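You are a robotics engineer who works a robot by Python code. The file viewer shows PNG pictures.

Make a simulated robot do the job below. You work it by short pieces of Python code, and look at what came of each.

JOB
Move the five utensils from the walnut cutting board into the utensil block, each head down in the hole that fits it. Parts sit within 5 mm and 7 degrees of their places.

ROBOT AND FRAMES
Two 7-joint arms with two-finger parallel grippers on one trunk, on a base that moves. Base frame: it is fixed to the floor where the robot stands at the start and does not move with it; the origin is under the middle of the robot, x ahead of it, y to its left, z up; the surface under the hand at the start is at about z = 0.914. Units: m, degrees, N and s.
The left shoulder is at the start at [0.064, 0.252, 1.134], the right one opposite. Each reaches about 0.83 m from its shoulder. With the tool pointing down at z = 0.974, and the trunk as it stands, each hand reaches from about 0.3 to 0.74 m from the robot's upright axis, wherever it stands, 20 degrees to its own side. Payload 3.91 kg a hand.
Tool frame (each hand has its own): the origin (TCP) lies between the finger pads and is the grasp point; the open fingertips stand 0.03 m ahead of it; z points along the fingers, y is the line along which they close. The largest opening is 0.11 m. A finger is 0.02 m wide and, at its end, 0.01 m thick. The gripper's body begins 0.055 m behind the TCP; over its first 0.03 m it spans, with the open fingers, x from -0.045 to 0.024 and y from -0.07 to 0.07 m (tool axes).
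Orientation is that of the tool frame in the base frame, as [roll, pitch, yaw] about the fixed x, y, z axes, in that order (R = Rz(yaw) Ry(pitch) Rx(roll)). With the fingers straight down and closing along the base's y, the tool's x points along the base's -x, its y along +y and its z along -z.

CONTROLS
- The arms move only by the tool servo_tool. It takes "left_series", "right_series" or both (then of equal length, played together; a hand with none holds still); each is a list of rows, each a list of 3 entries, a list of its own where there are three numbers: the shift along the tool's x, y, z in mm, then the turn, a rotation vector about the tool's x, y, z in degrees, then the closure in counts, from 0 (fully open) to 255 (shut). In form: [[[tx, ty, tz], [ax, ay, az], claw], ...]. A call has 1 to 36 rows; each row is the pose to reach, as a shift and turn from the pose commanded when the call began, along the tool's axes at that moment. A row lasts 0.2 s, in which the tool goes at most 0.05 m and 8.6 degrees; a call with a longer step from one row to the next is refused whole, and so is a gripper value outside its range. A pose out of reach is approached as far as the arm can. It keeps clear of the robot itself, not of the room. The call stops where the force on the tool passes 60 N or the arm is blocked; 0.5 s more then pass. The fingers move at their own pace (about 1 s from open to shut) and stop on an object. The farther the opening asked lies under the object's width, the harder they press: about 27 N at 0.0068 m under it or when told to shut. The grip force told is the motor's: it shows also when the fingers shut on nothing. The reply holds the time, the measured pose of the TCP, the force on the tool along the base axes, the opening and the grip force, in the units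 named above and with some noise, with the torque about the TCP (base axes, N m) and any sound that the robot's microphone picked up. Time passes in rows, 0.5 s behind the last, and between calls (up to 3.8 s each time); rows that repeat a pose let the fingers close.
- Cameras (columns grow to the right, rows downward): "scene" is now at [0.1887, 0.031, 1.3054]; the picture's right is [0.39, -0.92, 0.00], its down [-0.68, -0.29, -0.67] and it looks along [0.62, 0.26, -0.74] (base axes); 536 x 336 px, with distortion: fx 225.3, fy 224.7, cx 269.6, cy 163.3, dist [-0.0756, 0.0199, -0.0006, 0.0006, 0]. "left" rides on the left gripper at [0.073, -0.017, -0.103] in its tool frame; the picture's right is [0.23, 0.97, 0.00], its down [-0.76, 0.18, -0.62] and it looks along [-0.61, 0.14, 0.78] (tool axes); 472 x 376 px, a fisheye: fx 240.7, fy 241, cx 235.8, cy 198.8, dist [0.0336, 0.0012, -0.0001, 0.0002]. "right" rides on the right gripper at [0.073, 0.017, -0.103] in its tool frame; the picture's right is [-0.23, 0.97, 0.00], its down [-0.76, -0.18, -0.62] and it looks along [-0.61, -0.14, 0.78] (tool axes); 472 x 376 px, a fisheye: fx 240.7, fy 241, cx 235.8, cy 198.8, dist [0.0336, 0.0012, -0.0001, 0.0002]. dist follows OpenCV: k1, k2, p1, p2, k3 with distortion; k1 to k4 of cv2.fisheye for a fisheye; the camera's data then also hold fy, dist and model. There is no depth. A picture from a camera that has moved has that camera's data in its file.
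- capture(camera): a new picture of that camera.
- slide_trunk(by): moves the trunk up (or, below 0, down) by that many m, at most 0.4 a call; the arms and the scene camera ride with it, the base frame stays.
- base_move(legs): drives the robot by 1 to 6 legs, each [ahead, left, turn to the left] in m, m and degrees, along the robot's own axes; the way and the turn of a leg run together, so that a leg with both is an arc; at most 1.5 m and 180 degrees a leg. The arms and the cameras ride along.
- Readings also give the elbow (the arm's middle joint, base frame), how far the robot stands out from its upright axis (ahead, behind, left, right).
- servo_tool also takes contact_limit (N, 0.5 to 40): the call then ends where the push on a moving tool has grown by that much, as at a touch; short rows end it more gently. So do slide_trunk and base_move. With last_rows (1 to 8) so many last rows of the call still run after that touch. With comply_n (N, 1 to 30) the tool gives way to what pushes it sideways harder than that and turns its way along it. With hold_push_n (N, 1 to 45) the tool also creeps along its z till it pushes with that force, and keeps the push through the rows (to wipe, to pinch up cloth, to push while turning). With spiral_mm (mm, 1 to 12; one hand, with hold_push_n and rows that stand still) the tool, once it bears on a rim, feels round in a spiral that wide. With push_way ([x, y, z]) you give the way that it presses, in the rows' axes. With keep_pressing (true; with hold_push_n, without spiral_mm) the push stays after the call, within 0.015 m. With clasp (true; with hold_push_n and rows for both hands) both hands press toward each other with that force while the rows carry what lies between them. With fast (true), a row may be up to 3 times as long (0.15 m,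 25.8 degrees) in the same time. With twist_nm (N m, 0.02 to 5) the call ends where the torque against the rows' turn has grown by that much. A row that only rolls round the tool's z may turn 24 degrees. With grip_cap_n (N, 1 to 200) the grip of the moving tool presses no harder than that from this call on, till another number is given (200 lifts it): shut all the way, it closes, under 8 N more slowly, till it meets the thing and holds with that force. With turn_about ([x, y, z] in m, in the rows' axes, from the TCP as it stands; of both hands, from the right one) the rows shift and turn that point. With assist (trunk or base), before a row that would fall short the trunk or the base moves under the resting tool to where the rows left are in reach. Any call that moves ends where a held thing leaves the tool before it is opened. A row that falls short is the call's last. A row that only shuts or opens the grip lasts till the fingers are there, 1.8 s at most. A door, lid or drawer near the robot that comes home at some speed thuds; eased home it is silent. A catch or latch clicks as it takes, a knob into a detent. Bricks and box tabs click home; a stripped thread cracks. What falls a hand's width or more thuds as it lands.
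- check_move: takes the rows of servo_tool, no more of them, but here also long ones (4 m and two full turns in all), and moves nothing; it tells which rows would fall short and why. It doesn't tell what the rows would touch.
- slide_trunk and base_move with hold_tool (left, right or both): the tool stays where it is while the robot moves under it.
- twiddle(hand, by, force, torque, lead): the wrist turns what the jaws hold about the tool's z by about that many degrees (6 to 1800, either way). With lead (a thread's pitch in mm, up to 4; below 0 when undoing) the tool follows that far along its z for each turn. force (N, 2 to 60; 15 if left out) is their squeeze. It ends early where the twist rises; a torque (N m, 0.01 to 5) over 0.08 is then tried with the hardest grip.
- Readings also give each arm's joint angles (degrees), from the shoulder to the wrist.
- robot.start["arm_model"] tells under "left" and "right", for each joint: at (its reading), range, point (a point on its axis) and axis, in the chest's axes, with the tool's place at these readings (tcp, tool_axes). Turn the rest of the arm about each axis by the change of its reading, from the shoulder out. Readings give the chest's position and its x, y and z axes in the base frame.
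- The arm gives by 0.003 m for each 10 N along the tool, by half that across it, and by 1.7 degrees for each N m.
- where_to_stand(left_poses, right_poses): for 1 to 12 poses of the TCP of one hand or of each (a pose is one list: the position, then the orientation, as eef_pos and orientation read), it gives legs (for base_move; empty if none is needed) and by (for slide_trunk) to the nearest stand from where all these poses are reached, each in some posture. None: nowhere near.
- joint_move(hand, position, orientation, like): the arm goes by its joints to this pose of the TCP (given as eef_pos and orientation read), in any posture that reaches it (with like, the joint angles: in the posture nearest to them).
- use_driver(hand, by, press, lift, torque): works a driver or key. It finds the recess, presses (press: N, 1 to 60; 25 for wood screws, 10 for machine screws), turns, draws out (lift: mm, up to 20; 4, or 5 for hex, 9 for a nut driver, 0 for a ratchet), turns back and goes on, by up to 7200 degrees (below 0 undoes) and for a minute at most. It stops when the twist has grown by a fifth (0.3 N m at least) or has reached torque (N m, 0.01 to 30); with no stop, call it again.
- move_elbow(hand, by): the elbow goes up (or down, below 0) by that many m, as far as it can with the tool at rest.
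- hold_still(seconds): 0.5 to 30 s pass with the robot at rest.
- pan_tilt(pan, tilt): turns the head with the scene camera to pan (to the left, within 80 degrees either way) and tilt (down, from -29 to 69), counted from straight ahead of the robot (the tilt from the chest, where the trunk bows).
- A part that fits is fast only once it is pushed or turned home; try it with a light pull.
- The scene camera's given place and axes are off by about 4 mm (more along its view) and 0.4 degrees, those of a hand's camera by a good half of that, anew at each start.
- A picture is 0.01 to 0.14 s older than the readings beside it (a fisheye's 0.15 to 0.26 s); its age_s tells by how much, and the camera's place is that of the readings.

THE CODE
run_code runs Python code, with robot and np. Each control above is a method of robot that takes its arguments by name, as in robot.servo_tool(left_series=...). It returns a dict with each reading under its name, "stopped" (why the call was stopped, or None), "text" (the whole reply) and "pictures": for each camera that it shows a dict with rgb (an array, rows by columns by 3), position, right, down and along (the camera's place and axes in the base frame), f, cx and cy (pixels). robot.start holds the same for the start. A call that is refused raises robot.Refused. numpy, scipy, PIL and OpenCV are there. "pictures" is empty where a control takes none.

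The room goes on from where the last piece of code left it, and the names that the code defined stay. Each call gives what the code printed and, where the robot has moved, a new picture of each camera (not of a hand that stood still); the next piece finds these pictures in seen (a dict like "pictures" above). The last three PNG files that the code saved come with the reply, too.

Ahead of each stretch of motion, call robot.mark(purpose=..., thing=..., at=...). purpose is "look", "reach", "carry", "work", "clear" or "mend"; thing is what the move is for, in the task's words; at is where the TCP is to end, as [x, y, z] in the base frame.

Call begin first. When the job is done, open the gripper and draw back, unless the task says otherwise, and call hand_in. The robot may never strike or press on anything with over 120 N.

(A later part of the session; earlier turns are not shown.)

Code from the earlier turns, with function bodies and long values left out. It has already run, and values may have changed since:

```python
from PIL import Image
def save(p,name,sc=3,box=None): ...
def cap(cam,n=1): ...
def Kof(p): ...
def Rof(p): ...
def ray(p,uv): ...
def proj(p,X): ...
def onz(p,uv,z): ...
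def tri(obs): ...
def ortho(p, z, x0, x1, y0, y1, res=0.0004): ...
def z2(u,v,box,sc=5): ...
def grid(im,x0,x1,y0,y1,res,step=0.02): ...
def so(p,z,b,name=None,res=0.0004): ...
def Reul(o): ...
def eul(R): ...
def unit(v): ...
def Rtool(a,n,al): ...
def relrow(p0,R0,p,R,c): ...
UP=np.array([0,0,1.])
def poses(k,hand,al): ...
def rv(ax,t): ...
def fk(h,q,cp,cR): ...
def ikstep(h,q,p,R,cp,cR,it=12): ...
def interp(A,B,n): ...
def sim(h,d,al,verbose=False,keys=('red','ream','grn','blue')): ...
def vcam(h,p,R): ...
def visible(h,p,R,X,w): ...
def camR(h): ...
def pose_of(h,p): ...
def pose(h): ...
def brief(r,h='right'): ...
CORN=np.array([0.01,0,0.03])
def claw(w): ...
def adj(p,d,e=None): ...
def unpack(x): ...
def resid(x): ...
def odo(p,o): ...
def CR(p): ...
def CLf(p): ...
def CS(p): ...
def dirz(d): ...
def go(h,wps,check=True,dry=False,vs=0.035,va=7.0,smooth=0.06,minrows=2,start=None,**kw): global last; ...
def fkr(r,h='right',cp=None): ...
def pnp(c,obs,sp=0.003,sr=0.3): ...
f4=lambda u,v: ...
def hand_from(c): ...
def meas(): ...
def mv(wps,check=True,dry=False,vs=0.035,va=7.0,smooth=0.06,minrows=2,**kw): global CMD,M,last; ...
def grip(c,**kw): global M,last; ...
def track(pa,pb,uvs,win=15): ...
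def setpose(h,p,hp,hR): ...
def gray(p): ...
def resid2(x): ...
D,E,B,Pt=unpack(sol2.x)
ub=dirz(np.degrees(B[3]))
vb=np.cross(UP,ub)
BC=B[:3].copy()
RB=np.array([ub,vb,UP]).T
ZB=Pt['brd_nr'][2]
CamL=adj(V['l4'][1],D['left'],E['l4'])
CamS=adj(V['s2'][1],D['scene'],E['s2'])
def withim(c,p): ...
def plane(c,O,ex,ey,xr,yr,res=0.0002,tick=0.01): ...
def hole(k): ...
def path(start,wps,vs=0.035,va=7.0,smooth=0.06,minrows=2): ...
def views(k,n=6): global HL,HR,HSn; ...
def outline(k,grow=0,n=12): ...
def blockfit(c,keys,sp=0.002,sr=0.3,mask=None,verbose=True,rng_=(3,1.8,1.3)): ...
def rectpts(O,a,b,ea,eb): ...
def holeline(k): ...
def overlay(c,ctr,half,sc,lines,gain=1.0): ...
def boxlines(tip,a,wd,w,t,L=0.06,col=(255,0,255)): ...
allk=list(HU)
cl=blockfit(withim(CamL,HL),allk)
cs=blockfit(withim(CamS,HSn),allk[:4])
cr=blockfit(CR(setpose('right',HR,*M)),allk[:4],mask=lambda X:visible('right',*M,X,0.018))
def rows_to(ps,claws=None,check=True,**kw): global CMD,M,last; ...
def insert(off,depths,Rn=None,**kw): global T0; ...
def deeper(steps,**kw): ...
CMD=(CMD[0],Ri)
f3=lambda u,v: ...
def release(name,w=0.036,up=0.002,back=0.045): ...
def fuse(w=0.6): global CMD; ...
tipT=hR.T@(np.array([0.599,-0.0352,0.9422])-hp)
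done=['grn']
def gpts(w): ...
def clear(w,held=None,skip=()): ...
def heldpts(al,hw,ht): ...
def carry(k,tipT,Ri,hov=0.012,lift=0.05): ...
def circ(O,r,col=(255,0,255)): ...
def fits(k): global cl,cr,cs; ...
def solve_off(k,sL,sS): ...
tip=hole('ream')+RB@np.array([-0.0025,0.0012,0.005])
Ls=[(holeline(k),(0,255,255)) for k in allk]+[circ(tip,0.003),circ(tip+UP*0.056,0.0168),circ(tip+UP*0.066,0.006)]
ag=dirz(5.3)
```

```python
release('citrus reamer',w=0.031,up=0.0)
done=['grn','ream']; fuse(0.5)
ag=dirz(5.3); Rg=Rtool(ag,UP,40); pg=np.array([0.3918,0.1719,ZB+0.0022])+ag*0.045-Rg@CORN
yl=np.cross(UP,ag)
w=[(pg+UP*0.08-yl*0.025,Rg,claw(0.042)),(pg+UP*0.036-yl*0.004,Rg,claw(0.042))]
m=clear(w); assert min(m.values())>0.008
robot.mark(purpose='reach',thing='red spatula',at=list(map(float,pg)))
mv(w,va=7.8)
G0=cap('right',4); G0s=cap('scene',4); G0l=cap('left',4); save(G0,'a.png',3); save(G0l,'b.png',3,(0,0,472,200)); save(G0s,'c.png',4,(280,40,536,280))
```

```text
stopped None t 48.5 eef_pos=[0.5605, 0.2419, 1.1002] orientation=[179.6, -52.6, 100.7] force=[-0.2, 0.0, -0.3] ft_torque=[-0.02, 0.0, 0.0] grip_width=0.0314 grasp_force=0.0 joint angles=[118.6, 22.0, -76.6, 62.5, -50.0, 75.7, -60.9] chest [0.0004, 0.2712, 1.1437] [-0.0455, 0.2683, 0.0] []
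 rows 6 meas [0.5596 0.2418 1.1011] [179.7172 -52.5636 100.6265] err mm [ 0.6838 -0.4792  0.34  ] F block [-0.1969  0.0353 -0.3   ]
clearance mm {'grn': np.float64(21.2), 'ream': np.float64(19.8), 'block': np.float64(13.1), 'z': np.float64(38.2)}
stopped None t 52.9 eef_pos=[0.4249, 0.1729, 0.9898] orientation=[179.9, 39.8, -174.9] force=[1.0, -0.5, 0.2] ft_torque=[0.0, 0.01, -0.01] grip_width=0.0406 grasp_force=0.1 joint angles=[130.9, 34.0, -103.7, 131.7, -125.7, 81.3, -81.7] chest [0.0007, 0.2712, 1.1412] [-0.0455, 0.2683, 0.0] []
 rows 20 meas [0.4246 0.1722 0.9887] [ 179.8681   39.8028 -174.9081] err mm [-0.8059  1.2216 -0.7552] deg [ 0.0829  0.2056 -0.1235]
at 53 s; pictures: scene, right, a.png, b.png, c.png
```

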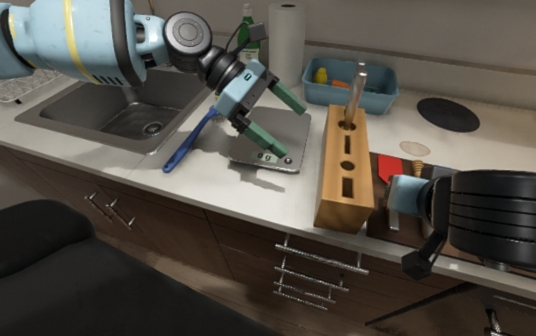

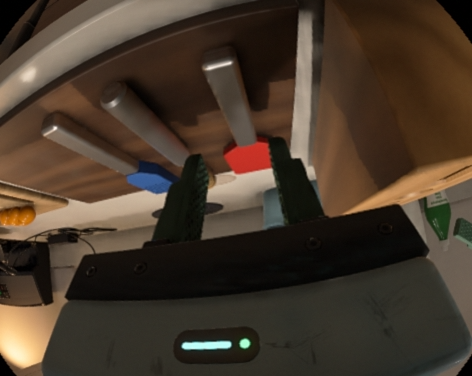

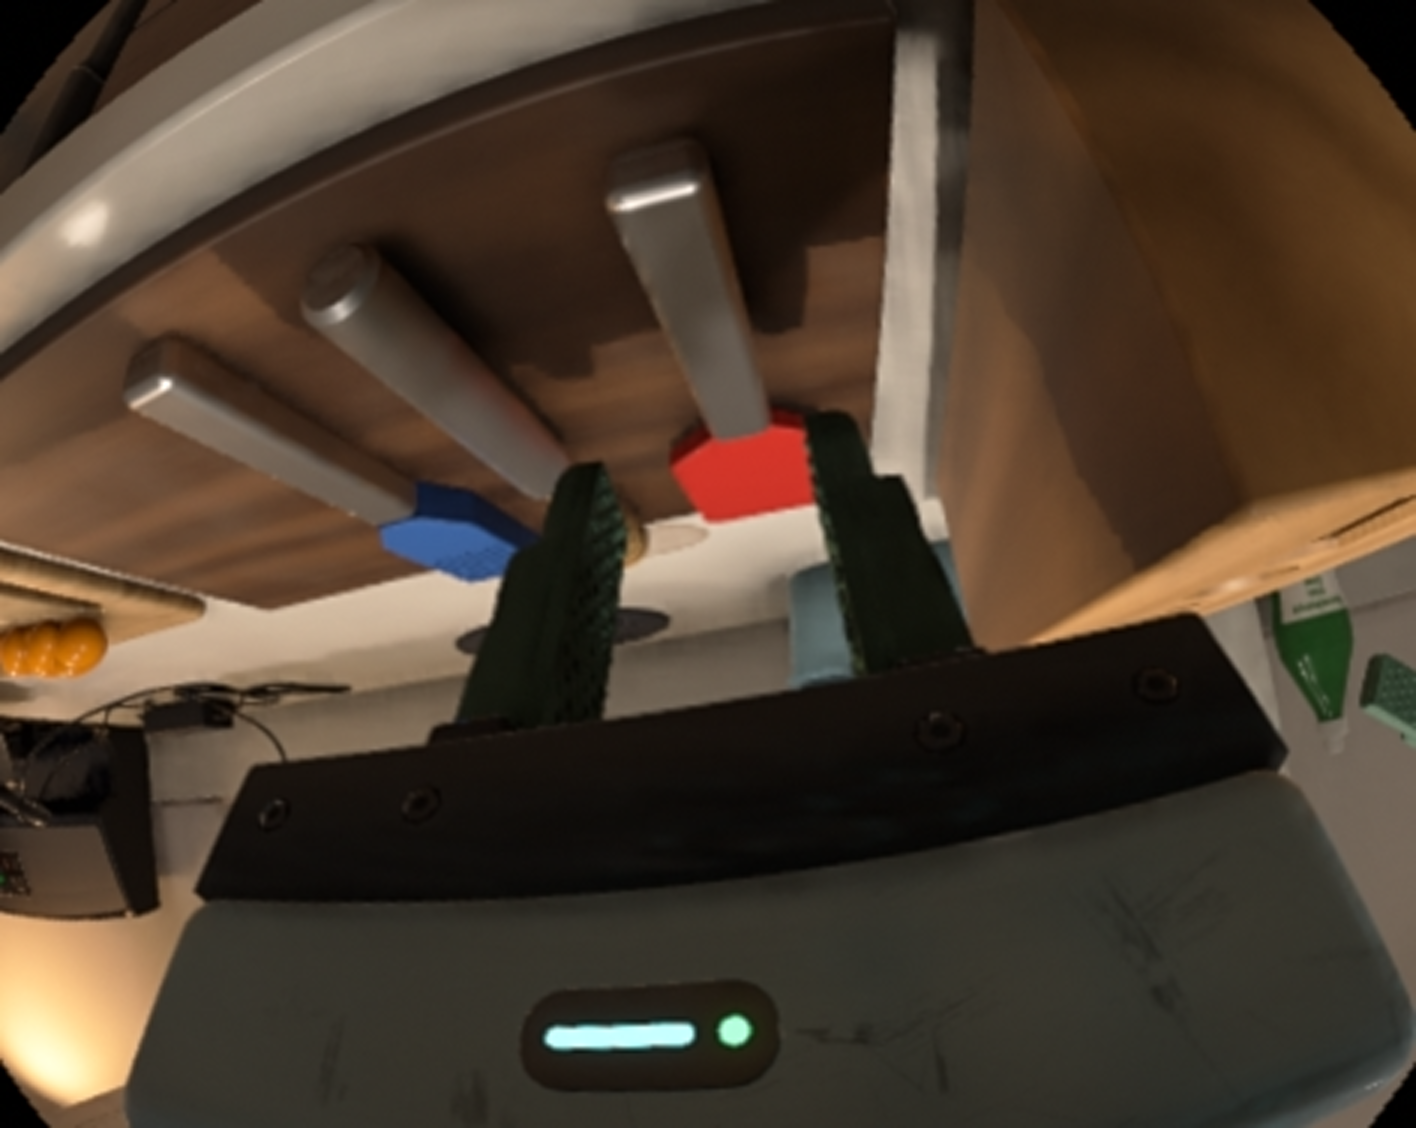

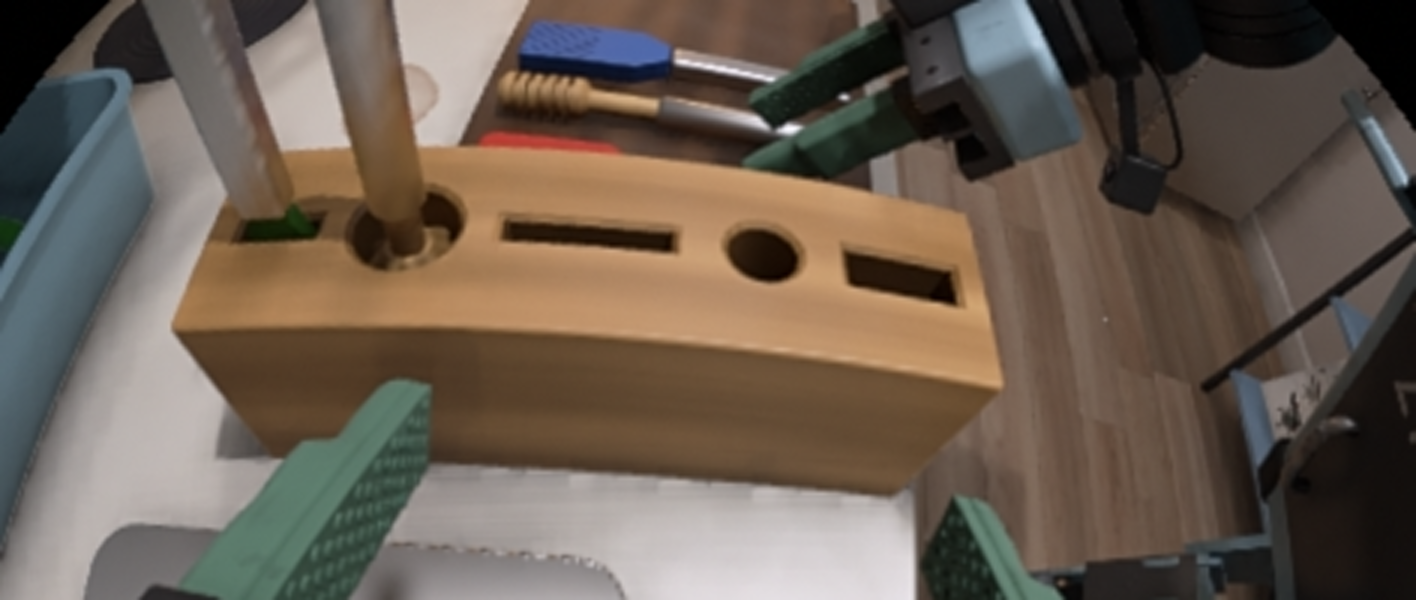

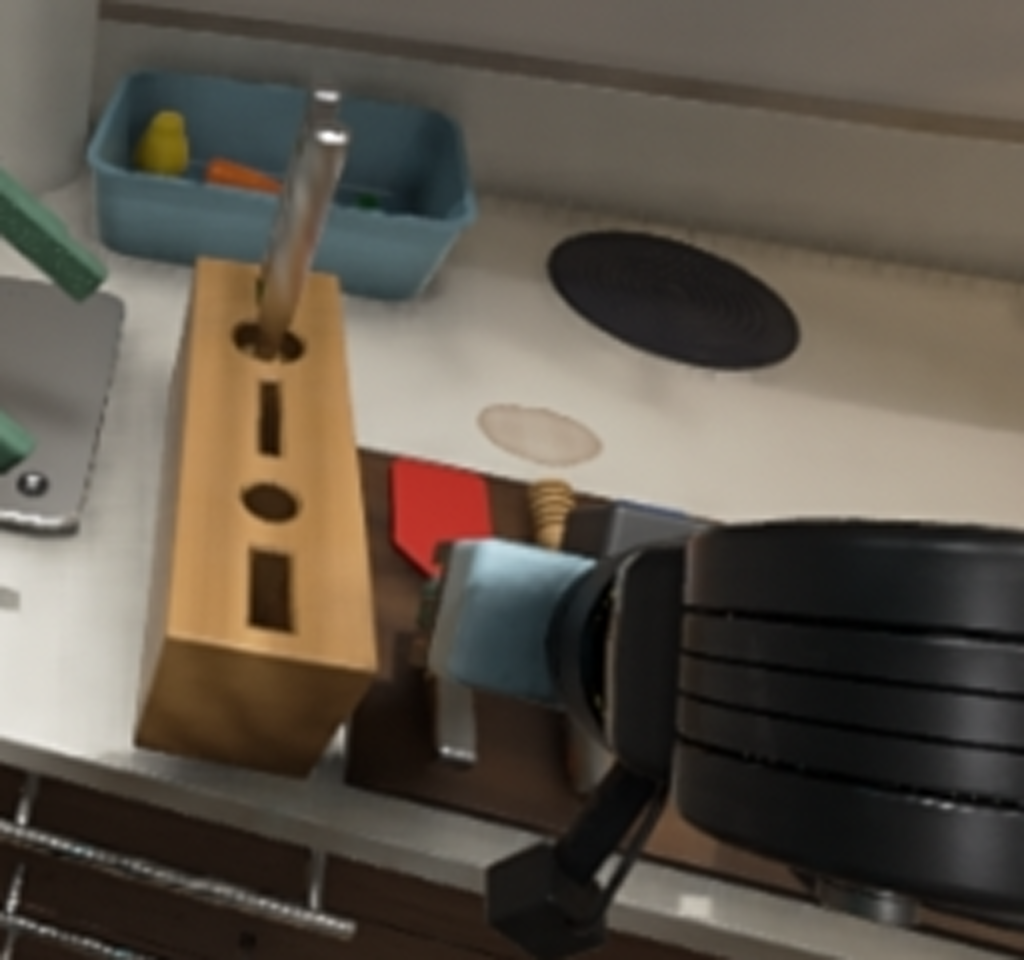

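```python
cc,e=pnp(CR(setpose('right',G0,*M)),[(Pt['red_end'],f3(655,197)),(Pt['red_neck'],f3(742,434)),(Pt['blue_end'],f3(150,392)),(Pt['blue_neck'],f3(396,521)),(Pt['brd_nl'],f3(897,19)),(Pt['blk_nr'],f3(1247,504)),(Pt['brd_fr'],f3(269,609))])
hp,hR=hand_from(cc); print(hp,eul(hR),M[0],eul(M[1]))
print(onz(cc,[f3(655,197),f3(742,434)],0.9345),onz(cc,f3(331,279),0.9303))
```

```text
pnp mm [-0.9271 -2.8595  0.3302] deg [0.1319 0.0214 0.2087] res [ 1.2 -0.5 -0.8 -0.2  0.7 -0.6  0.3  0.2 -1.5 -0.5  0.3  0.8 -0.2  0.6]
[0.4237 0.1699 0.989 ] [ 179.6946   39.7933 -174.8104] [0.4246 0.1722 0.9887] [ 179.8681   39.8028 -174.9081]
[[0.3919 0.1713 0.9345]
 [0.4918 0.1816 0.9345]] [[0.3955 0.1106 0.9303]]
at 53 s; pictures: none, as the robot has not moved
```

```python
fuse(0.7); dmap=np.array([0.0009,0.0019,-0.0003])
mv([(pg+dmap,Rg,claw(0.042))],vs=0.008,contact_limit=5)
G1=cap('right',3); save(G1,'a.png',4,(120,0,400,250)); save(cap('left',3),'b.png',4,(200,0,472,150))
```

```text
stopped None t 55.0 eef_pos=[0.4258, 0.1761, 0.9535] orientation=[179.8, 39.8, -175.0] force=[-0.2, 0.3, 0.8] ft_torque=[-0.01, -0.01, -0.02] grip_width=0.0406 grasp_force=0.2 joint angles=[126.5, 32.5, -106.5, 130.7, -131.8, 80.7, -79.4] chest [0.0006, 0.2712, 1.1412] [-0.0455, 0.2683, 0.0] []
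 rows 8 meas [0.4253 0.1766 0.953 ] [ 179.7918   39.8017 -174.9723] err mm [-0.6217 -0.3263 -0.1563] deg [ 0.1412  0.2119 -0.1388]
at 55 s; pictures: scene, right, a.png, b.png
```

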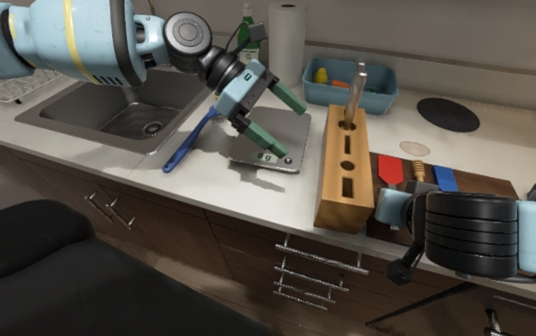

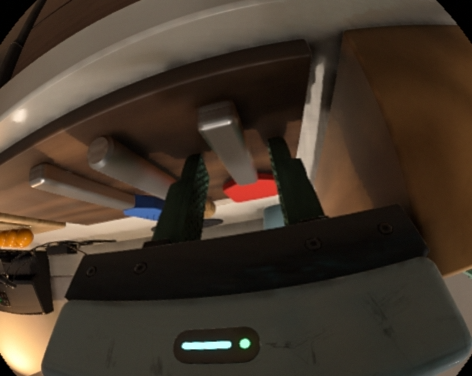

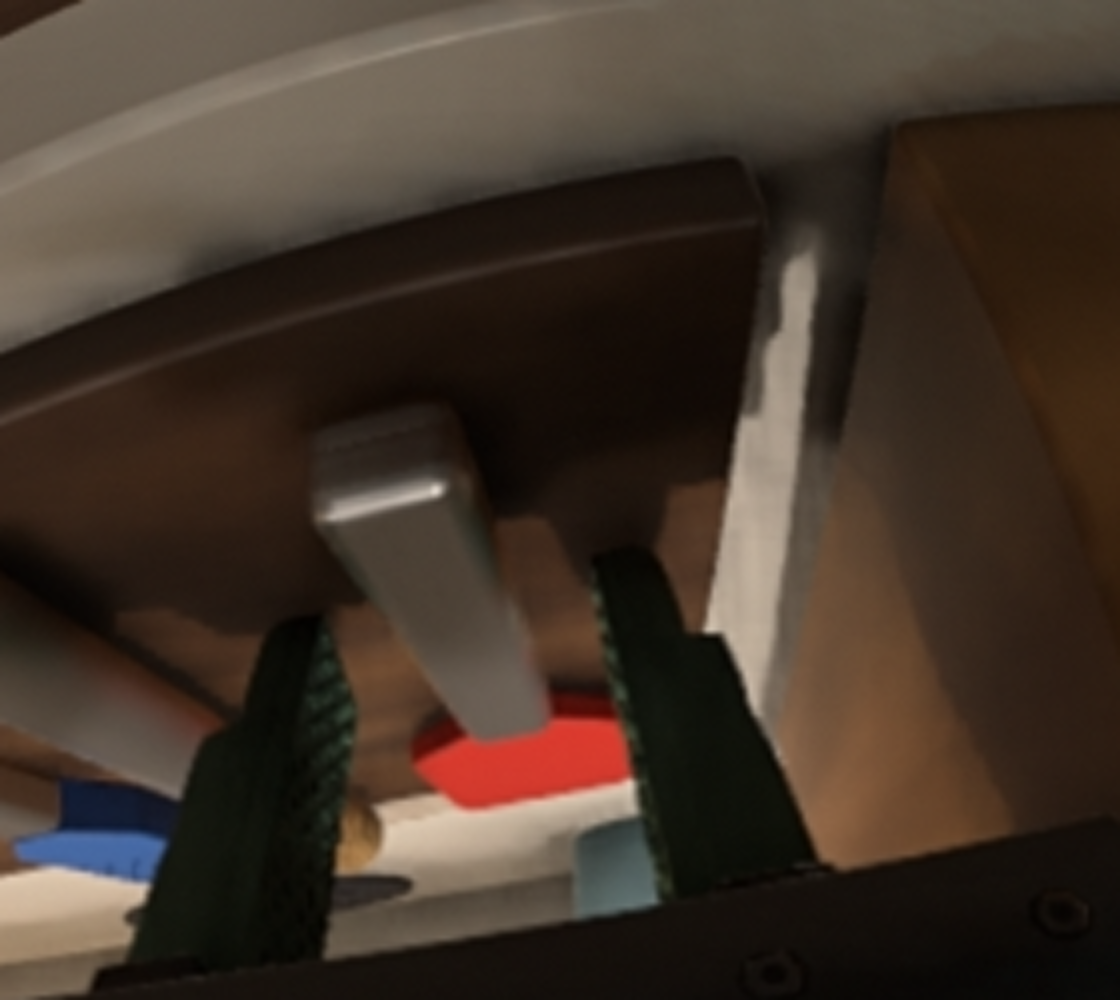

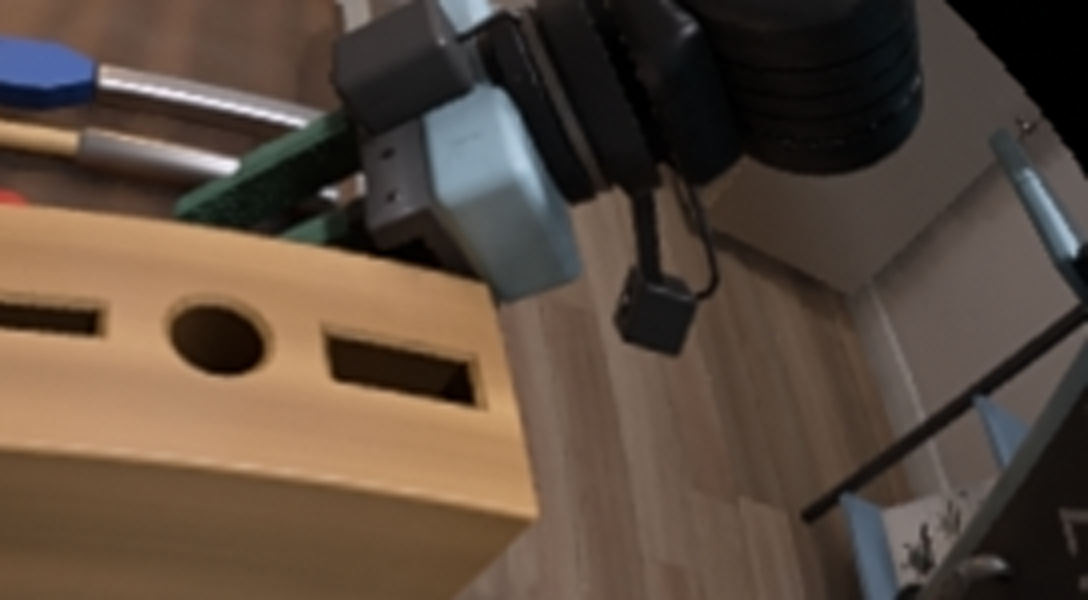

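```python
grip(255); fuse(0.6); G2=cap('right',3); save(G2,'a.png',4,(120,0,400,250))
hp,hR=CMD
tipT=hR.T@(np.array([0.5777,0.1891,0.9285])+dmap-hp); print(tipT); tipT[1]=0.0003
OFF=RB@np.array([0.0,0.003,0])
def carry(k,tipT,Ri,hov=0.012,lift=0.05,bulge=0.0,rise=0.6,over=0.018):
    p0,R0=CMD; t0=p0+R0@tipT; t1=hole(k)+OFF+UP*hov
    A=(p0+UP*lift-vb*0.004,R0); w=[(*A,255)]; Bq=(t1+UP*over-Ri@tipT,Ri)
    for s,(p,R) in zip(np.arange(1,7)/6,interp(A,Bq,6)):
        zt=(t0[2]+lift)+(t1[2]+over-t0[2]-lift)*min(1,s/rise)
        p=p-vb*bulge*np.sin(np.pi*s); p[2]=zt-(R@tipT)[2]; w.append((p,R,255))
    w.append((t1-Ri@tipT,Ri,255)); return w
Ri=Rtool(-UP,-vb,40.0)
for lift,bulge,rise in [(0.05,0,0.6),(0.06,0.02,0.5),(0.06,0.035,0.5)]:
    w=carry('red',tipT,Ri,0.011,lift,bulge,rise); clear(w,heldpts(40,0.026,0.004)); mv(w,va=7.5,dry=True)
    H=heldpts(40,0.026,0.004)
    print([round(1000*np.linalg.norm(np.maximum(np.c_[abs(Q[:,0])-0.132,abs(Q[:,1])-0.0395,Q[:,2]],0),axis=1).min()) for Q in [((H@R.T+p-BC)@RB) for p,R,c in path((*CMD,255),w,0.035,7.5)]])
```

```text
stopped None t 55.8 eef_pos=[0.4257, 0.1764, 0.9535] orientation=[-179.5, 40.0, -174.5] force=[-0.2, 0.3, 1.0] ft_torque=[0.0, -0.03, -0.02] grip_width=0.017 grasp_force=27.1 joint angles=[126.6, 32.2, -106.6, 130.7, -131.9, 81.2, -79.3] chest [0.0007, 0.2712, 1.1412] [-0.0455, 0.2683, 0.0] []
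[-0.1016  0.0005  0.1179]
clearance mm {'grn': np.float64(56.7), 'ream': np.float64(15.5), 'block': np.float64(3.3), 'z': np.float64(2.8)}
21 rows: every row is in reach
[43, 45, 45, 37, 37, 42, 46, 50, 52, 52, 48, 44, 39, 35, 26, 23, 24, 22, 15, 11, 11]
clearance mm {'grn': np.float64(59.2), 'ream': np.float64(16.9), 'block': np.float64(3.2), 'z': np.float64(2.8)}
21 rows: every row is in reach
[43, 45, 47, 45, 48, 56, 63, 69, 73, 73, 69, 61, 53, 43, 34, 24, 24, 22, 15, 11, 11]
clearance mm {'grn': np.float64(60.3), 'ream': np.float64(17.4), 'block': np.float64(3.2), 'z': np.float64(2.8)}
21 rows: every row is in reach
[43, 45, 49, 49, 54, 65, 72, 80, 84, 85, 82, 73, 63, 51, 39, 27, 24, 22, 15, 11, 11]
at 56 s; pictures: scene, right, a.png
```

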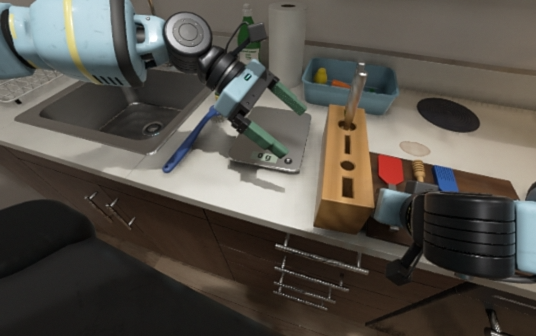

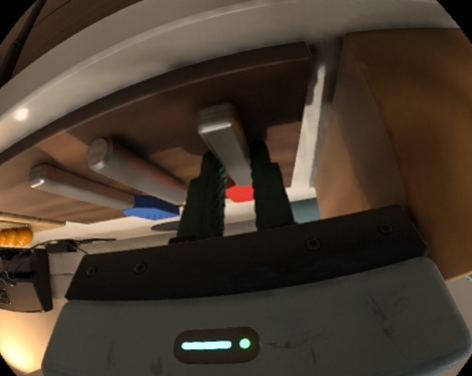

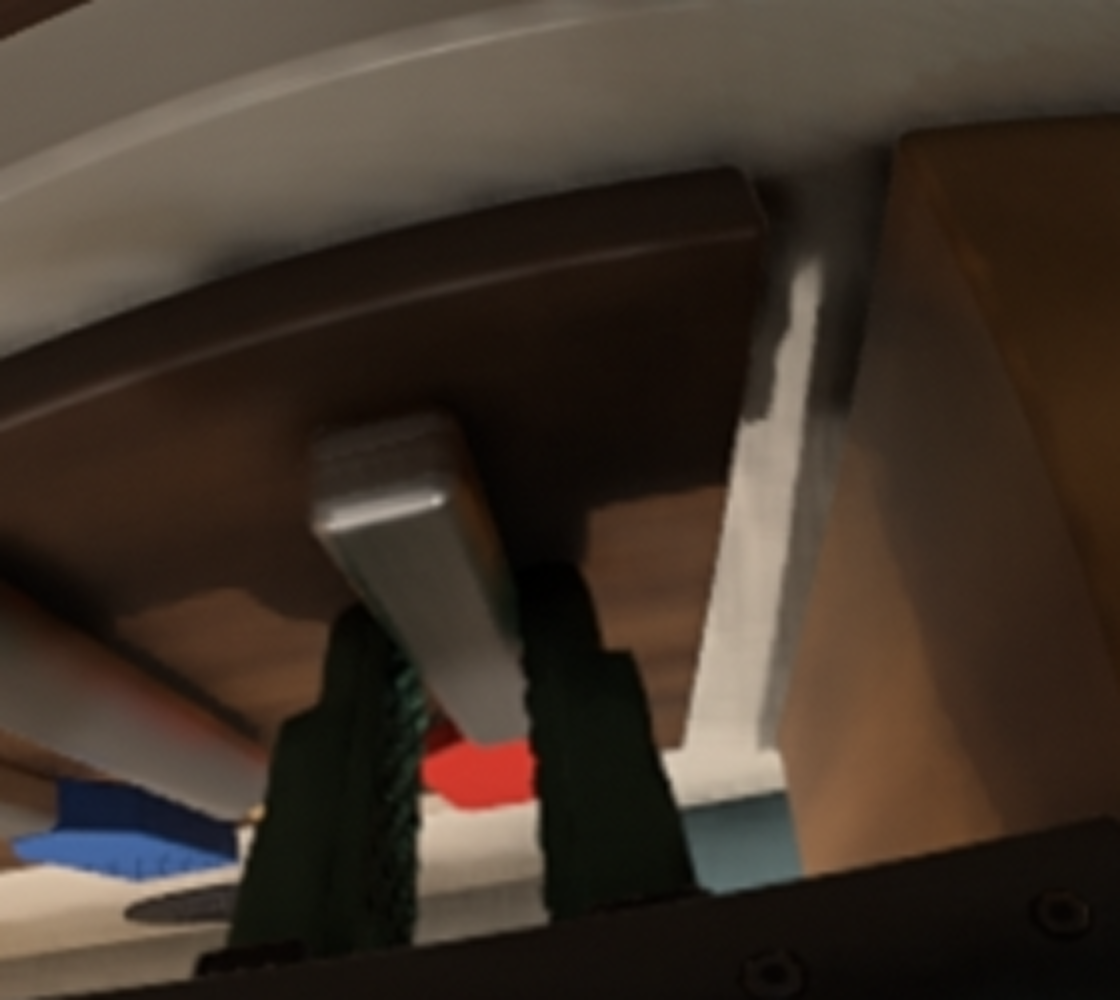

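```python
w=carry('red',tipT,Ri,0.011,0.06,0.01,0.55)
robot.mark(purpose='carry',thing='red spatula',at=list(map(float,w[-1][0]-UP*0.084)))
mv(w,va=7.5)
views('red'); fits('red')
hp,hR=hand_from(cr); tip=hp+hR@tipT
Ls=[(holeline(k),(0,255,255)) for k in allk]+boxlines(tip,-UP,ub,0.051,0.0065,col=(255,255,0))
Image.fromarray(np.hstack([overlay(cl,tip,(42,50),8,Ls,1.3),overlay(cs,tip,(12,25),16,Ls,1.3),overlay(cr,tip,(30,50),8,Ls)])).save('a.png')
```

```text
stopped None t 60.2 eef_pos=[0.4952, 0.2686, 1.1704] orientation=[179.6, -49.9, 100.4] force=[0.4, -0.8, -1.3] ft_torque=[-0.02, 0.0, 0.01] grip_width=0.017 grasp_force=26.8 joint angles=[125.6, 24.6, -75.2, 77.3, -51.4, 73.0, -44.8] chest [0.0006, 0.2715, 1.1425] [-0.0455, 0.2683, 0.0] []
 rows 21 meas [0.4957 0.2692 1.1704] [179.6658 -49.9728 100.3345] err mm [-0.202  -0.2378 -0.4158] deg [ 0.0115 -0.2163 -0.0889]
crop origin 150 7 scale 8
crop origin 327 108 scale 16
blockfit mm [0.1763 0.7136 0.0175] deg [-0.1045  0.0741  0.1849] n 144 rms 0.18
blockfit mm [ 0.1181 -0.1764 -0.0665] deg [-0.0219  0.024   0.0017] n 147 rms 0.22
blockfit mm [ 0.6738 -1.103  -0.4651] deg [-0.1242 -0.1032  0.0465] n 2 rms 0.02
tip by right cam [1.1794 0.8397 9.9547]
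by readings [ 0.3742  2.7285 10.5748]
sL=-u-0.06v  sS=-v-0.22u [ 0.0096 -0.1636 -0.1704] [ 0.3374 -0.0743 -0.2913]
at 60 s; pictures: scene, right, c.png, b.png, a.png
```

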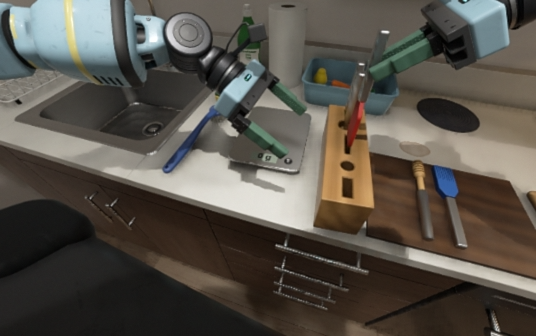

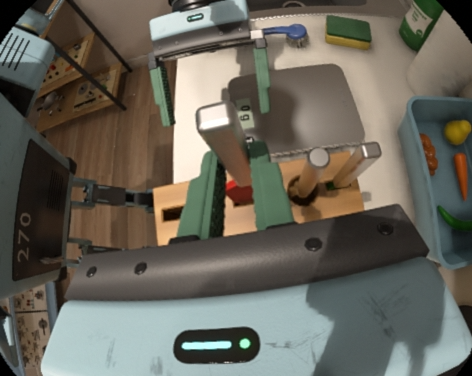

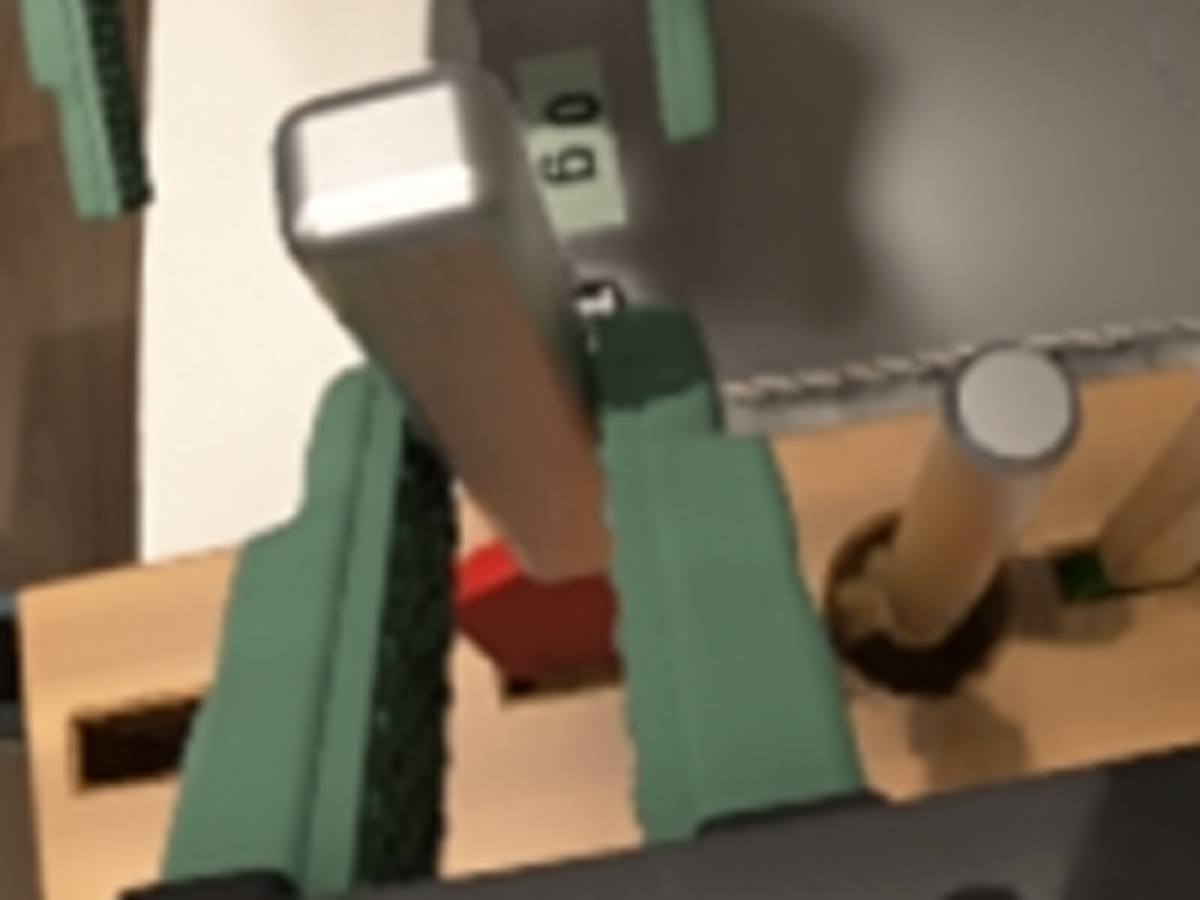

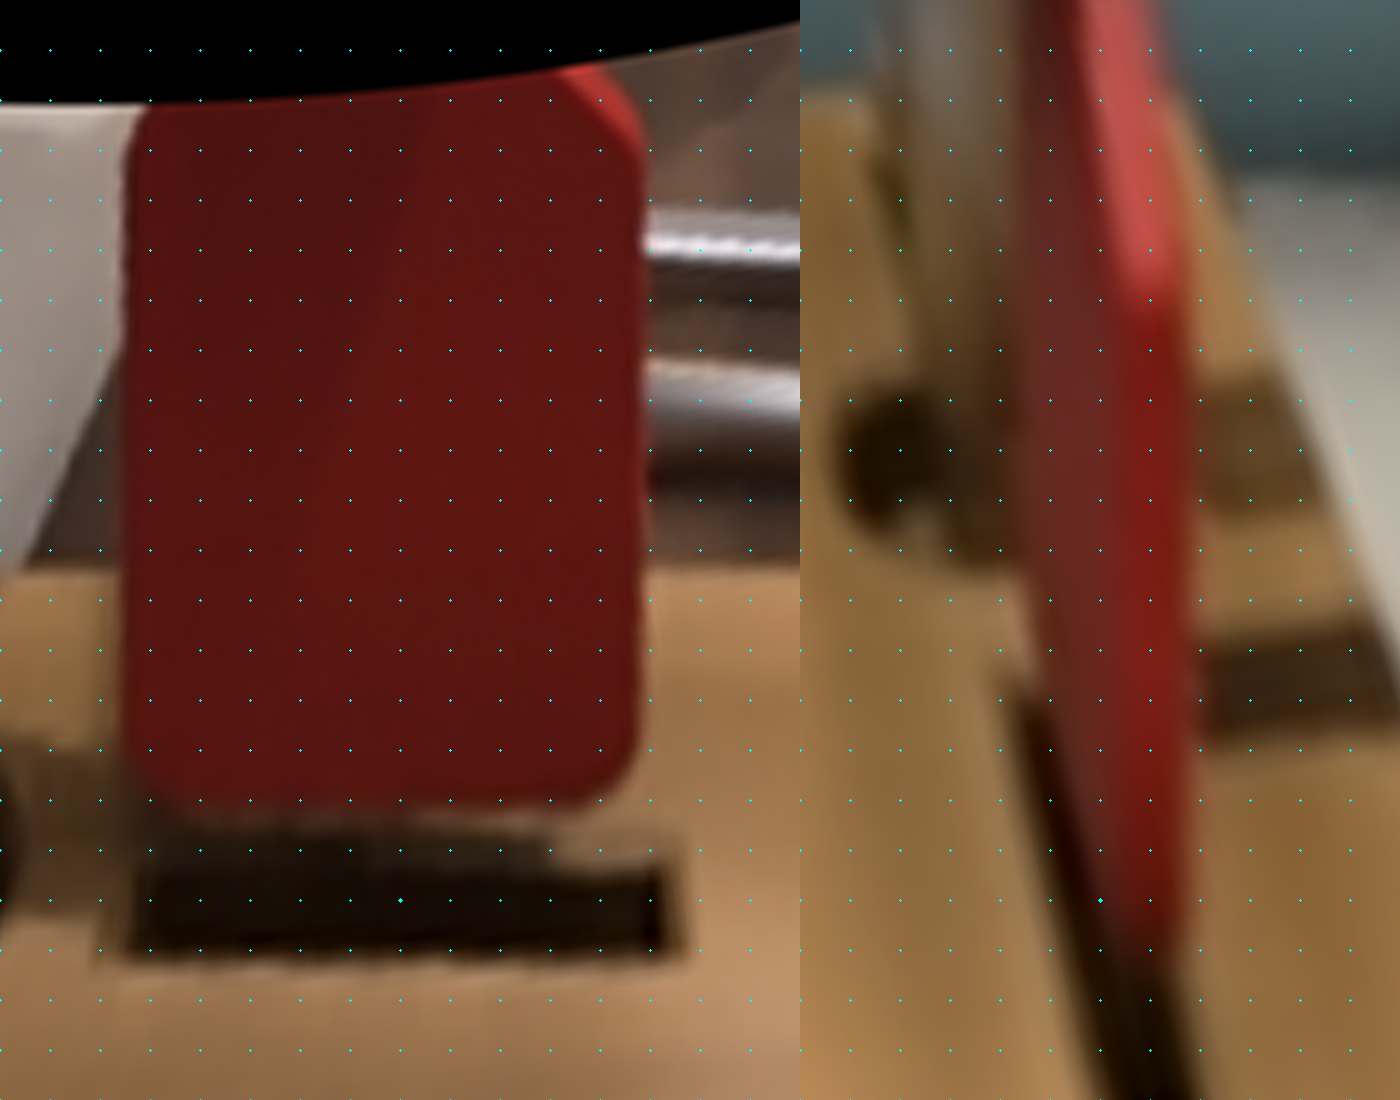

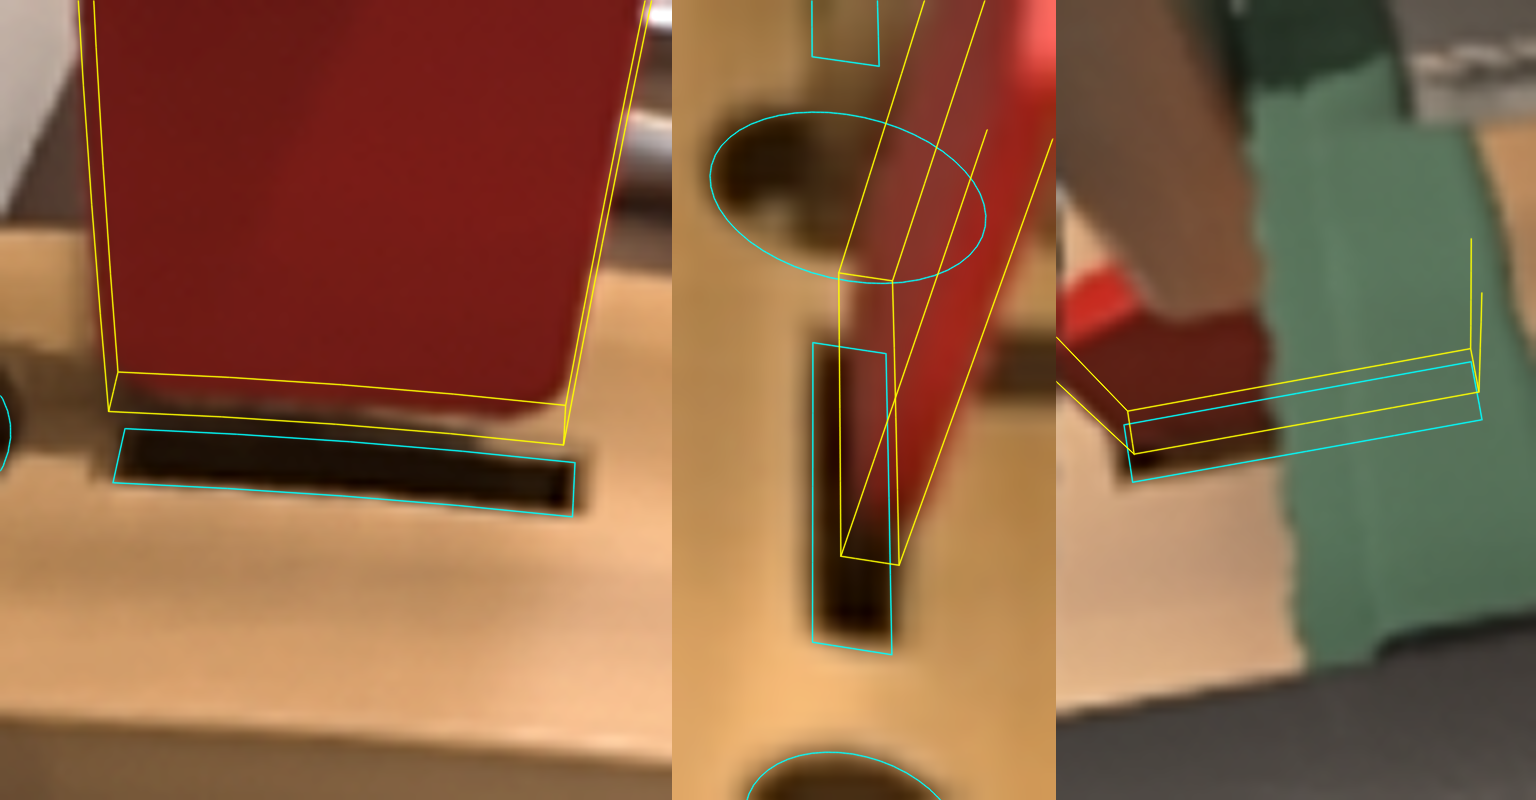

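```python
DEP=[8,4.5,2,-0.5,-3,-6,-10]+list(range(-15,-66,-5))+list(np.arange(-68,-83,-2.0))
insert((1.7,-0.7,11),DEP,contact_limit=5)
views('red',3)
```

```text
stopped stopped in row 26 (right hand): the force on the tool changed by as much as was asked; the commanded pose now lies on the row's line, as far along as the tool got t 65.8 eef_pos=[0.4941, 0.2684, 1.085] orientation=[179.7, -50.0, 100.5] force=[0.7, 0.0, 0.1] ft_torque=[0.0, 0.0, 0.01] grip_width=0.017 grasp_force=27.0 joint angles=[117.9, 27.5, -78.6, 83.8, -55.1, 65.7, -48.0] chest [0.0005, 0.2715, 1.1424] [-0.0455, 0.2683, 0.0] []
 rows 26 meas [0.4938 0.2696 1.0851] [179.6877 -49.9762 100.4056] err mm [-0.2765 -0.2001  7.2738] F block [ 0.689  -0.1236  0.1   ]
tip [  0.2314  -0.2109 -74.7345]
crop origin 150 7 scale 8
crop origin 327 108 scale 16
at 66 s; pictures: scene, right, a.png, b.png, c.png
```

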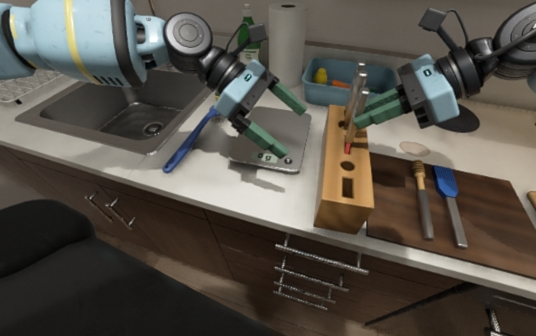

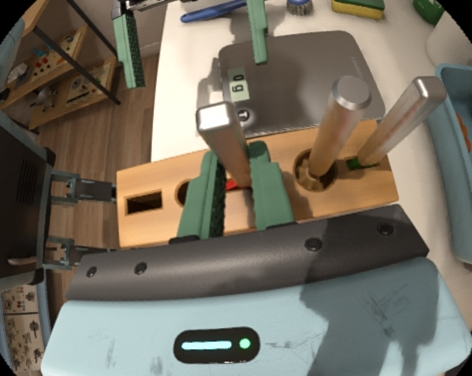

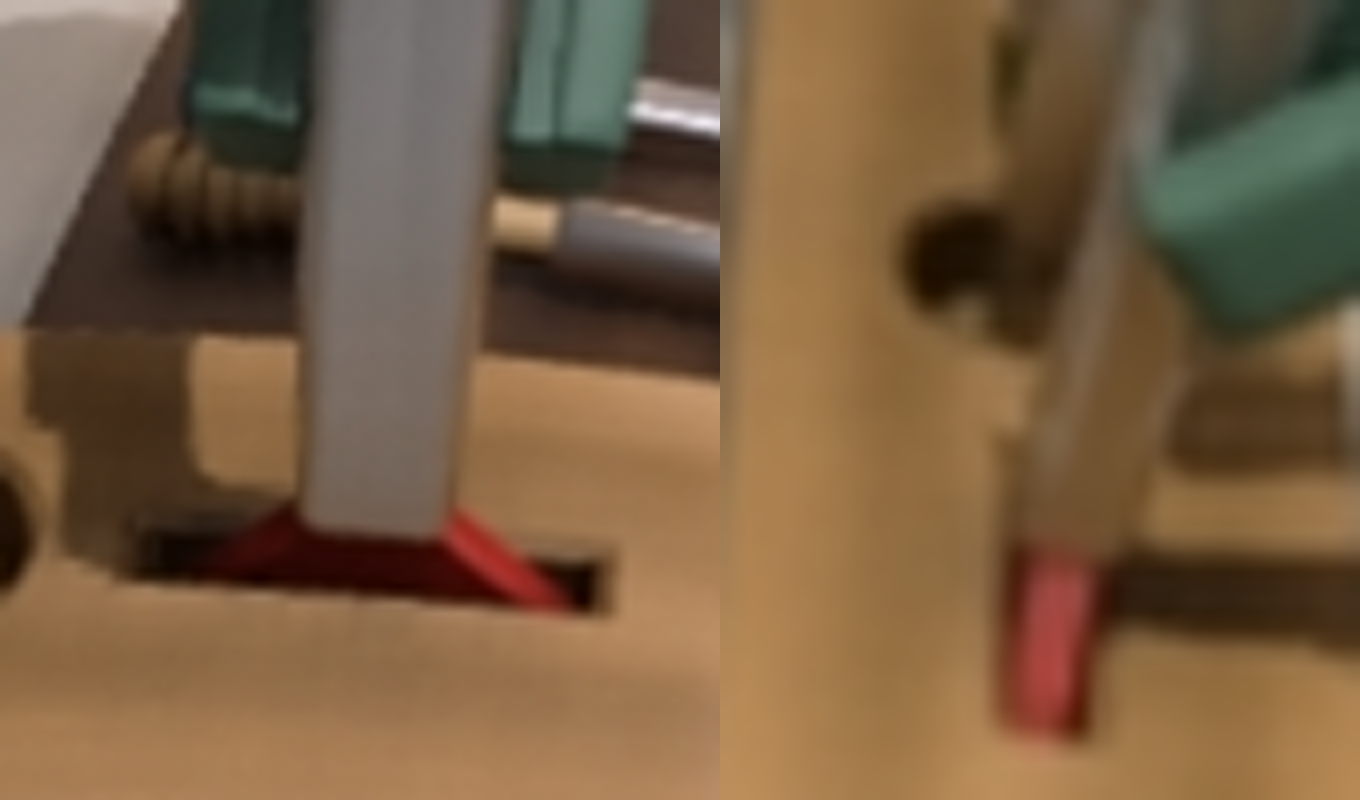

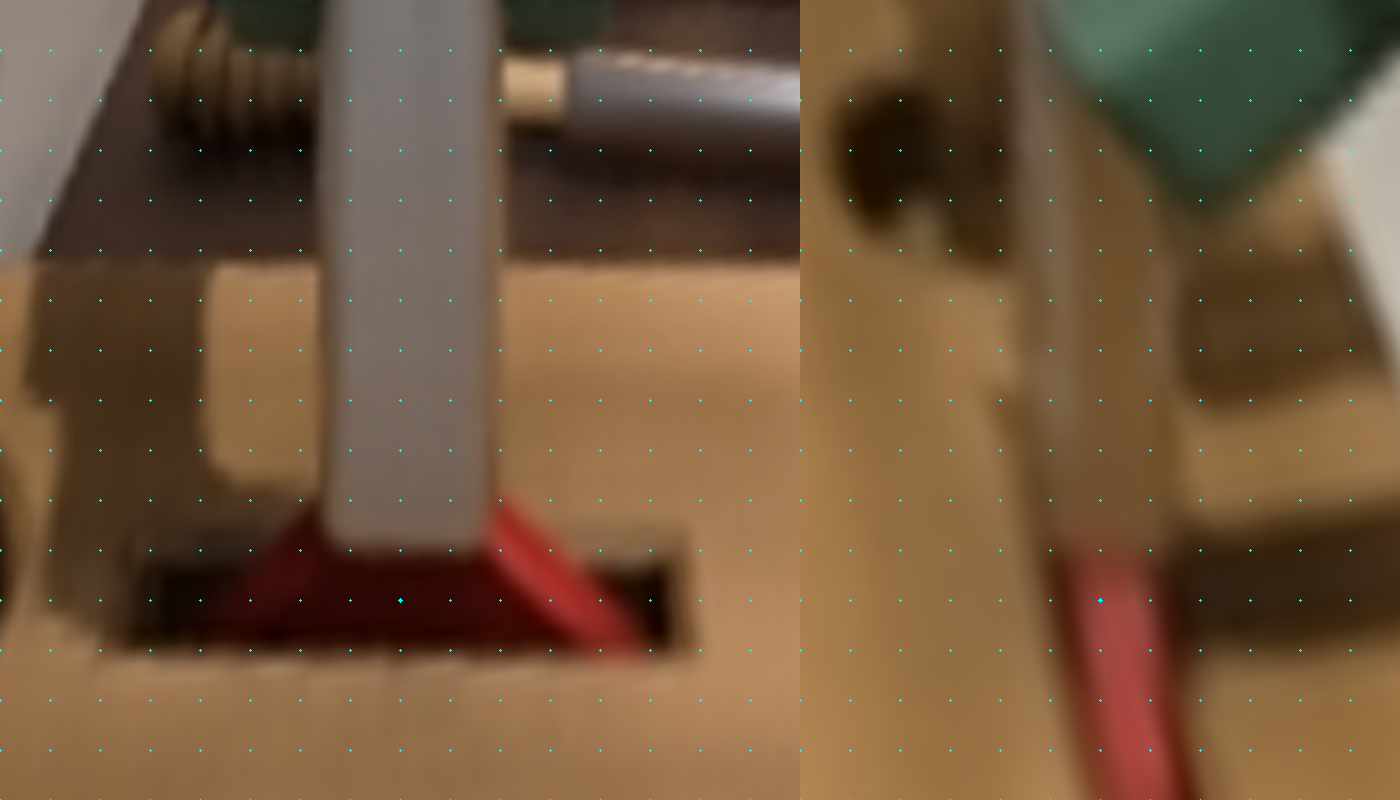

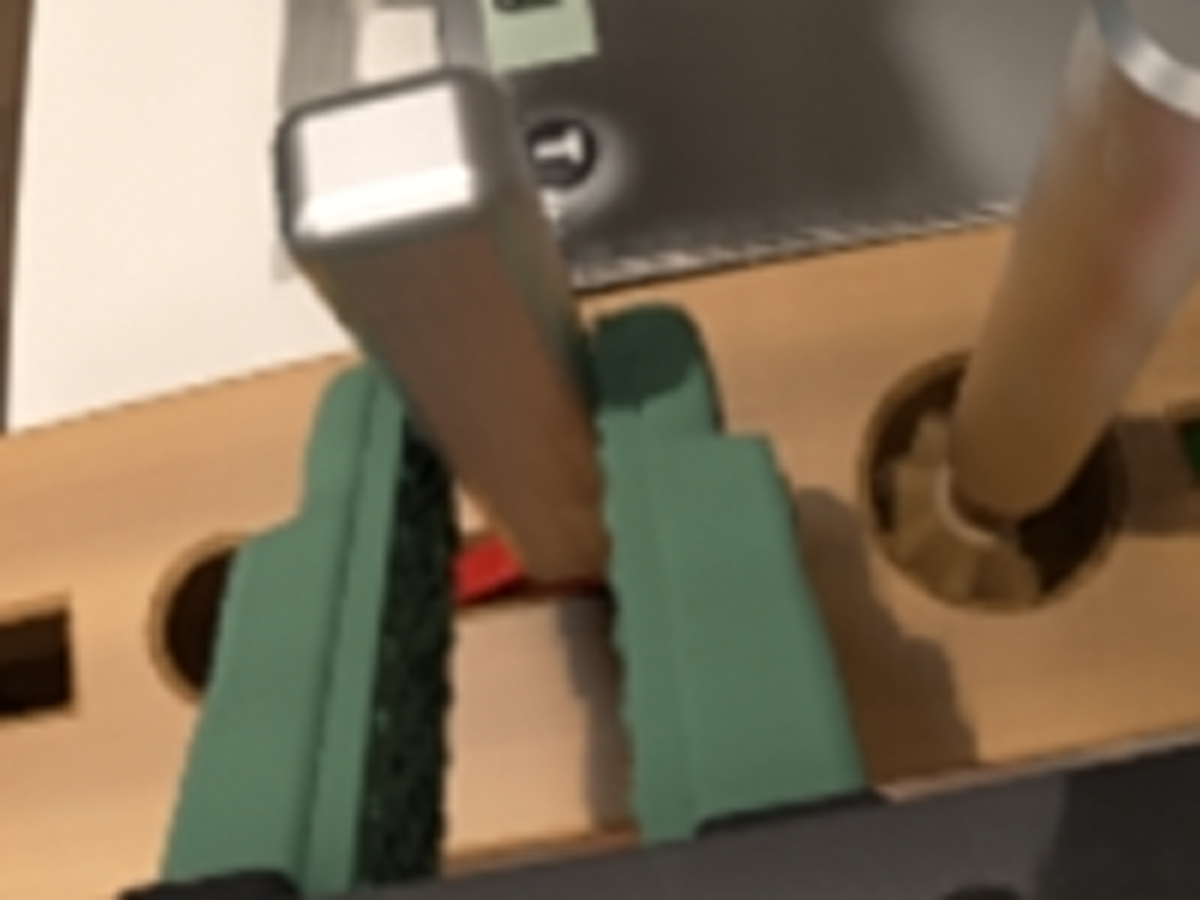

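```python
release('red spatula',w=0.034,up=0.0)
done=['grn','ream','red']; fuse(0.5)
ag=dirz(5.4); Rg=Rtool(ag,UP,40); pg=np.array([0.3957,0.112,ZB+0.0016])+ag*0.048-Rg@CORN
w=[(pg+UP*0.07,Rg,claw(0.042)),(pg+dmap+UP*0.028,Rg,claw(0.042))]
m=clear(w); assert min(m.values())>0.008
robot.mark(purpose='reach',thing='honey dipper',at=list(map(float,pg)))
mv(w,va=7.8)
G0=cap('right',4); save(G0,'a.png',3); save(cap('left',3),'b.png',3,(0,0,472,200))
```

```text
stopped None t 67.8 eef_pos=[0.5011, 0.2289, 1.1053] orientation=[179.7, -50.0, 100.5] force=[-0.7, -0.2, -0.3] ft_torque=[0.02, 0.01, 0.0] grip_width=0.0342 grasp_force=0.0 joint angles=[118.8, 31.3, -76.4, 82.6, -53.0, 70.7, -50.4] chest [0.0006, 0.2716, 1.1424] [-0.0455, 0.2683, 0.0] []
 rows 6 meas [0.5016 0.23   1.1051] [179.6762 -49.9841 100.3912] err mm [0.6776 0.4688 0.7675] F block [-0.7243 -0.0733 -0.3   ]
clearance mm {'grn': np.float64(69.1), 'ream': np.float64(31.0), 'red': np.float64(22.6), 'block': np.float64(54.7), 'z': np.float64(29.3)}
stopped None t 71.9 eef_pos=[0.4322, 0.1175, 0.9793] orientation=[179.8, 39.9, -174.9] force=[-0.4, 0.4, -1.0] ft_torque=[0.0, -0.02, 0.03] grip_width=0.0405 grasp_force=0.0 joint angles=[125.9, 45.7, -101.4, 134.3, -129.4, 79.2, -90.3] chest [0.0006, 0.2715, 1.1427] [-0.0455, 0.2683, 0.0] []
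 rows 20 meas [0.4322 0.1175 0.9797] [ 179.7607   39.866  -174.9121] err mm [-0.5774  0.1639 -0.8494] deg [ 0.1705  0.1502 -0.1585]
at 72 s; pictures: scene, right, a.png, b.png
```

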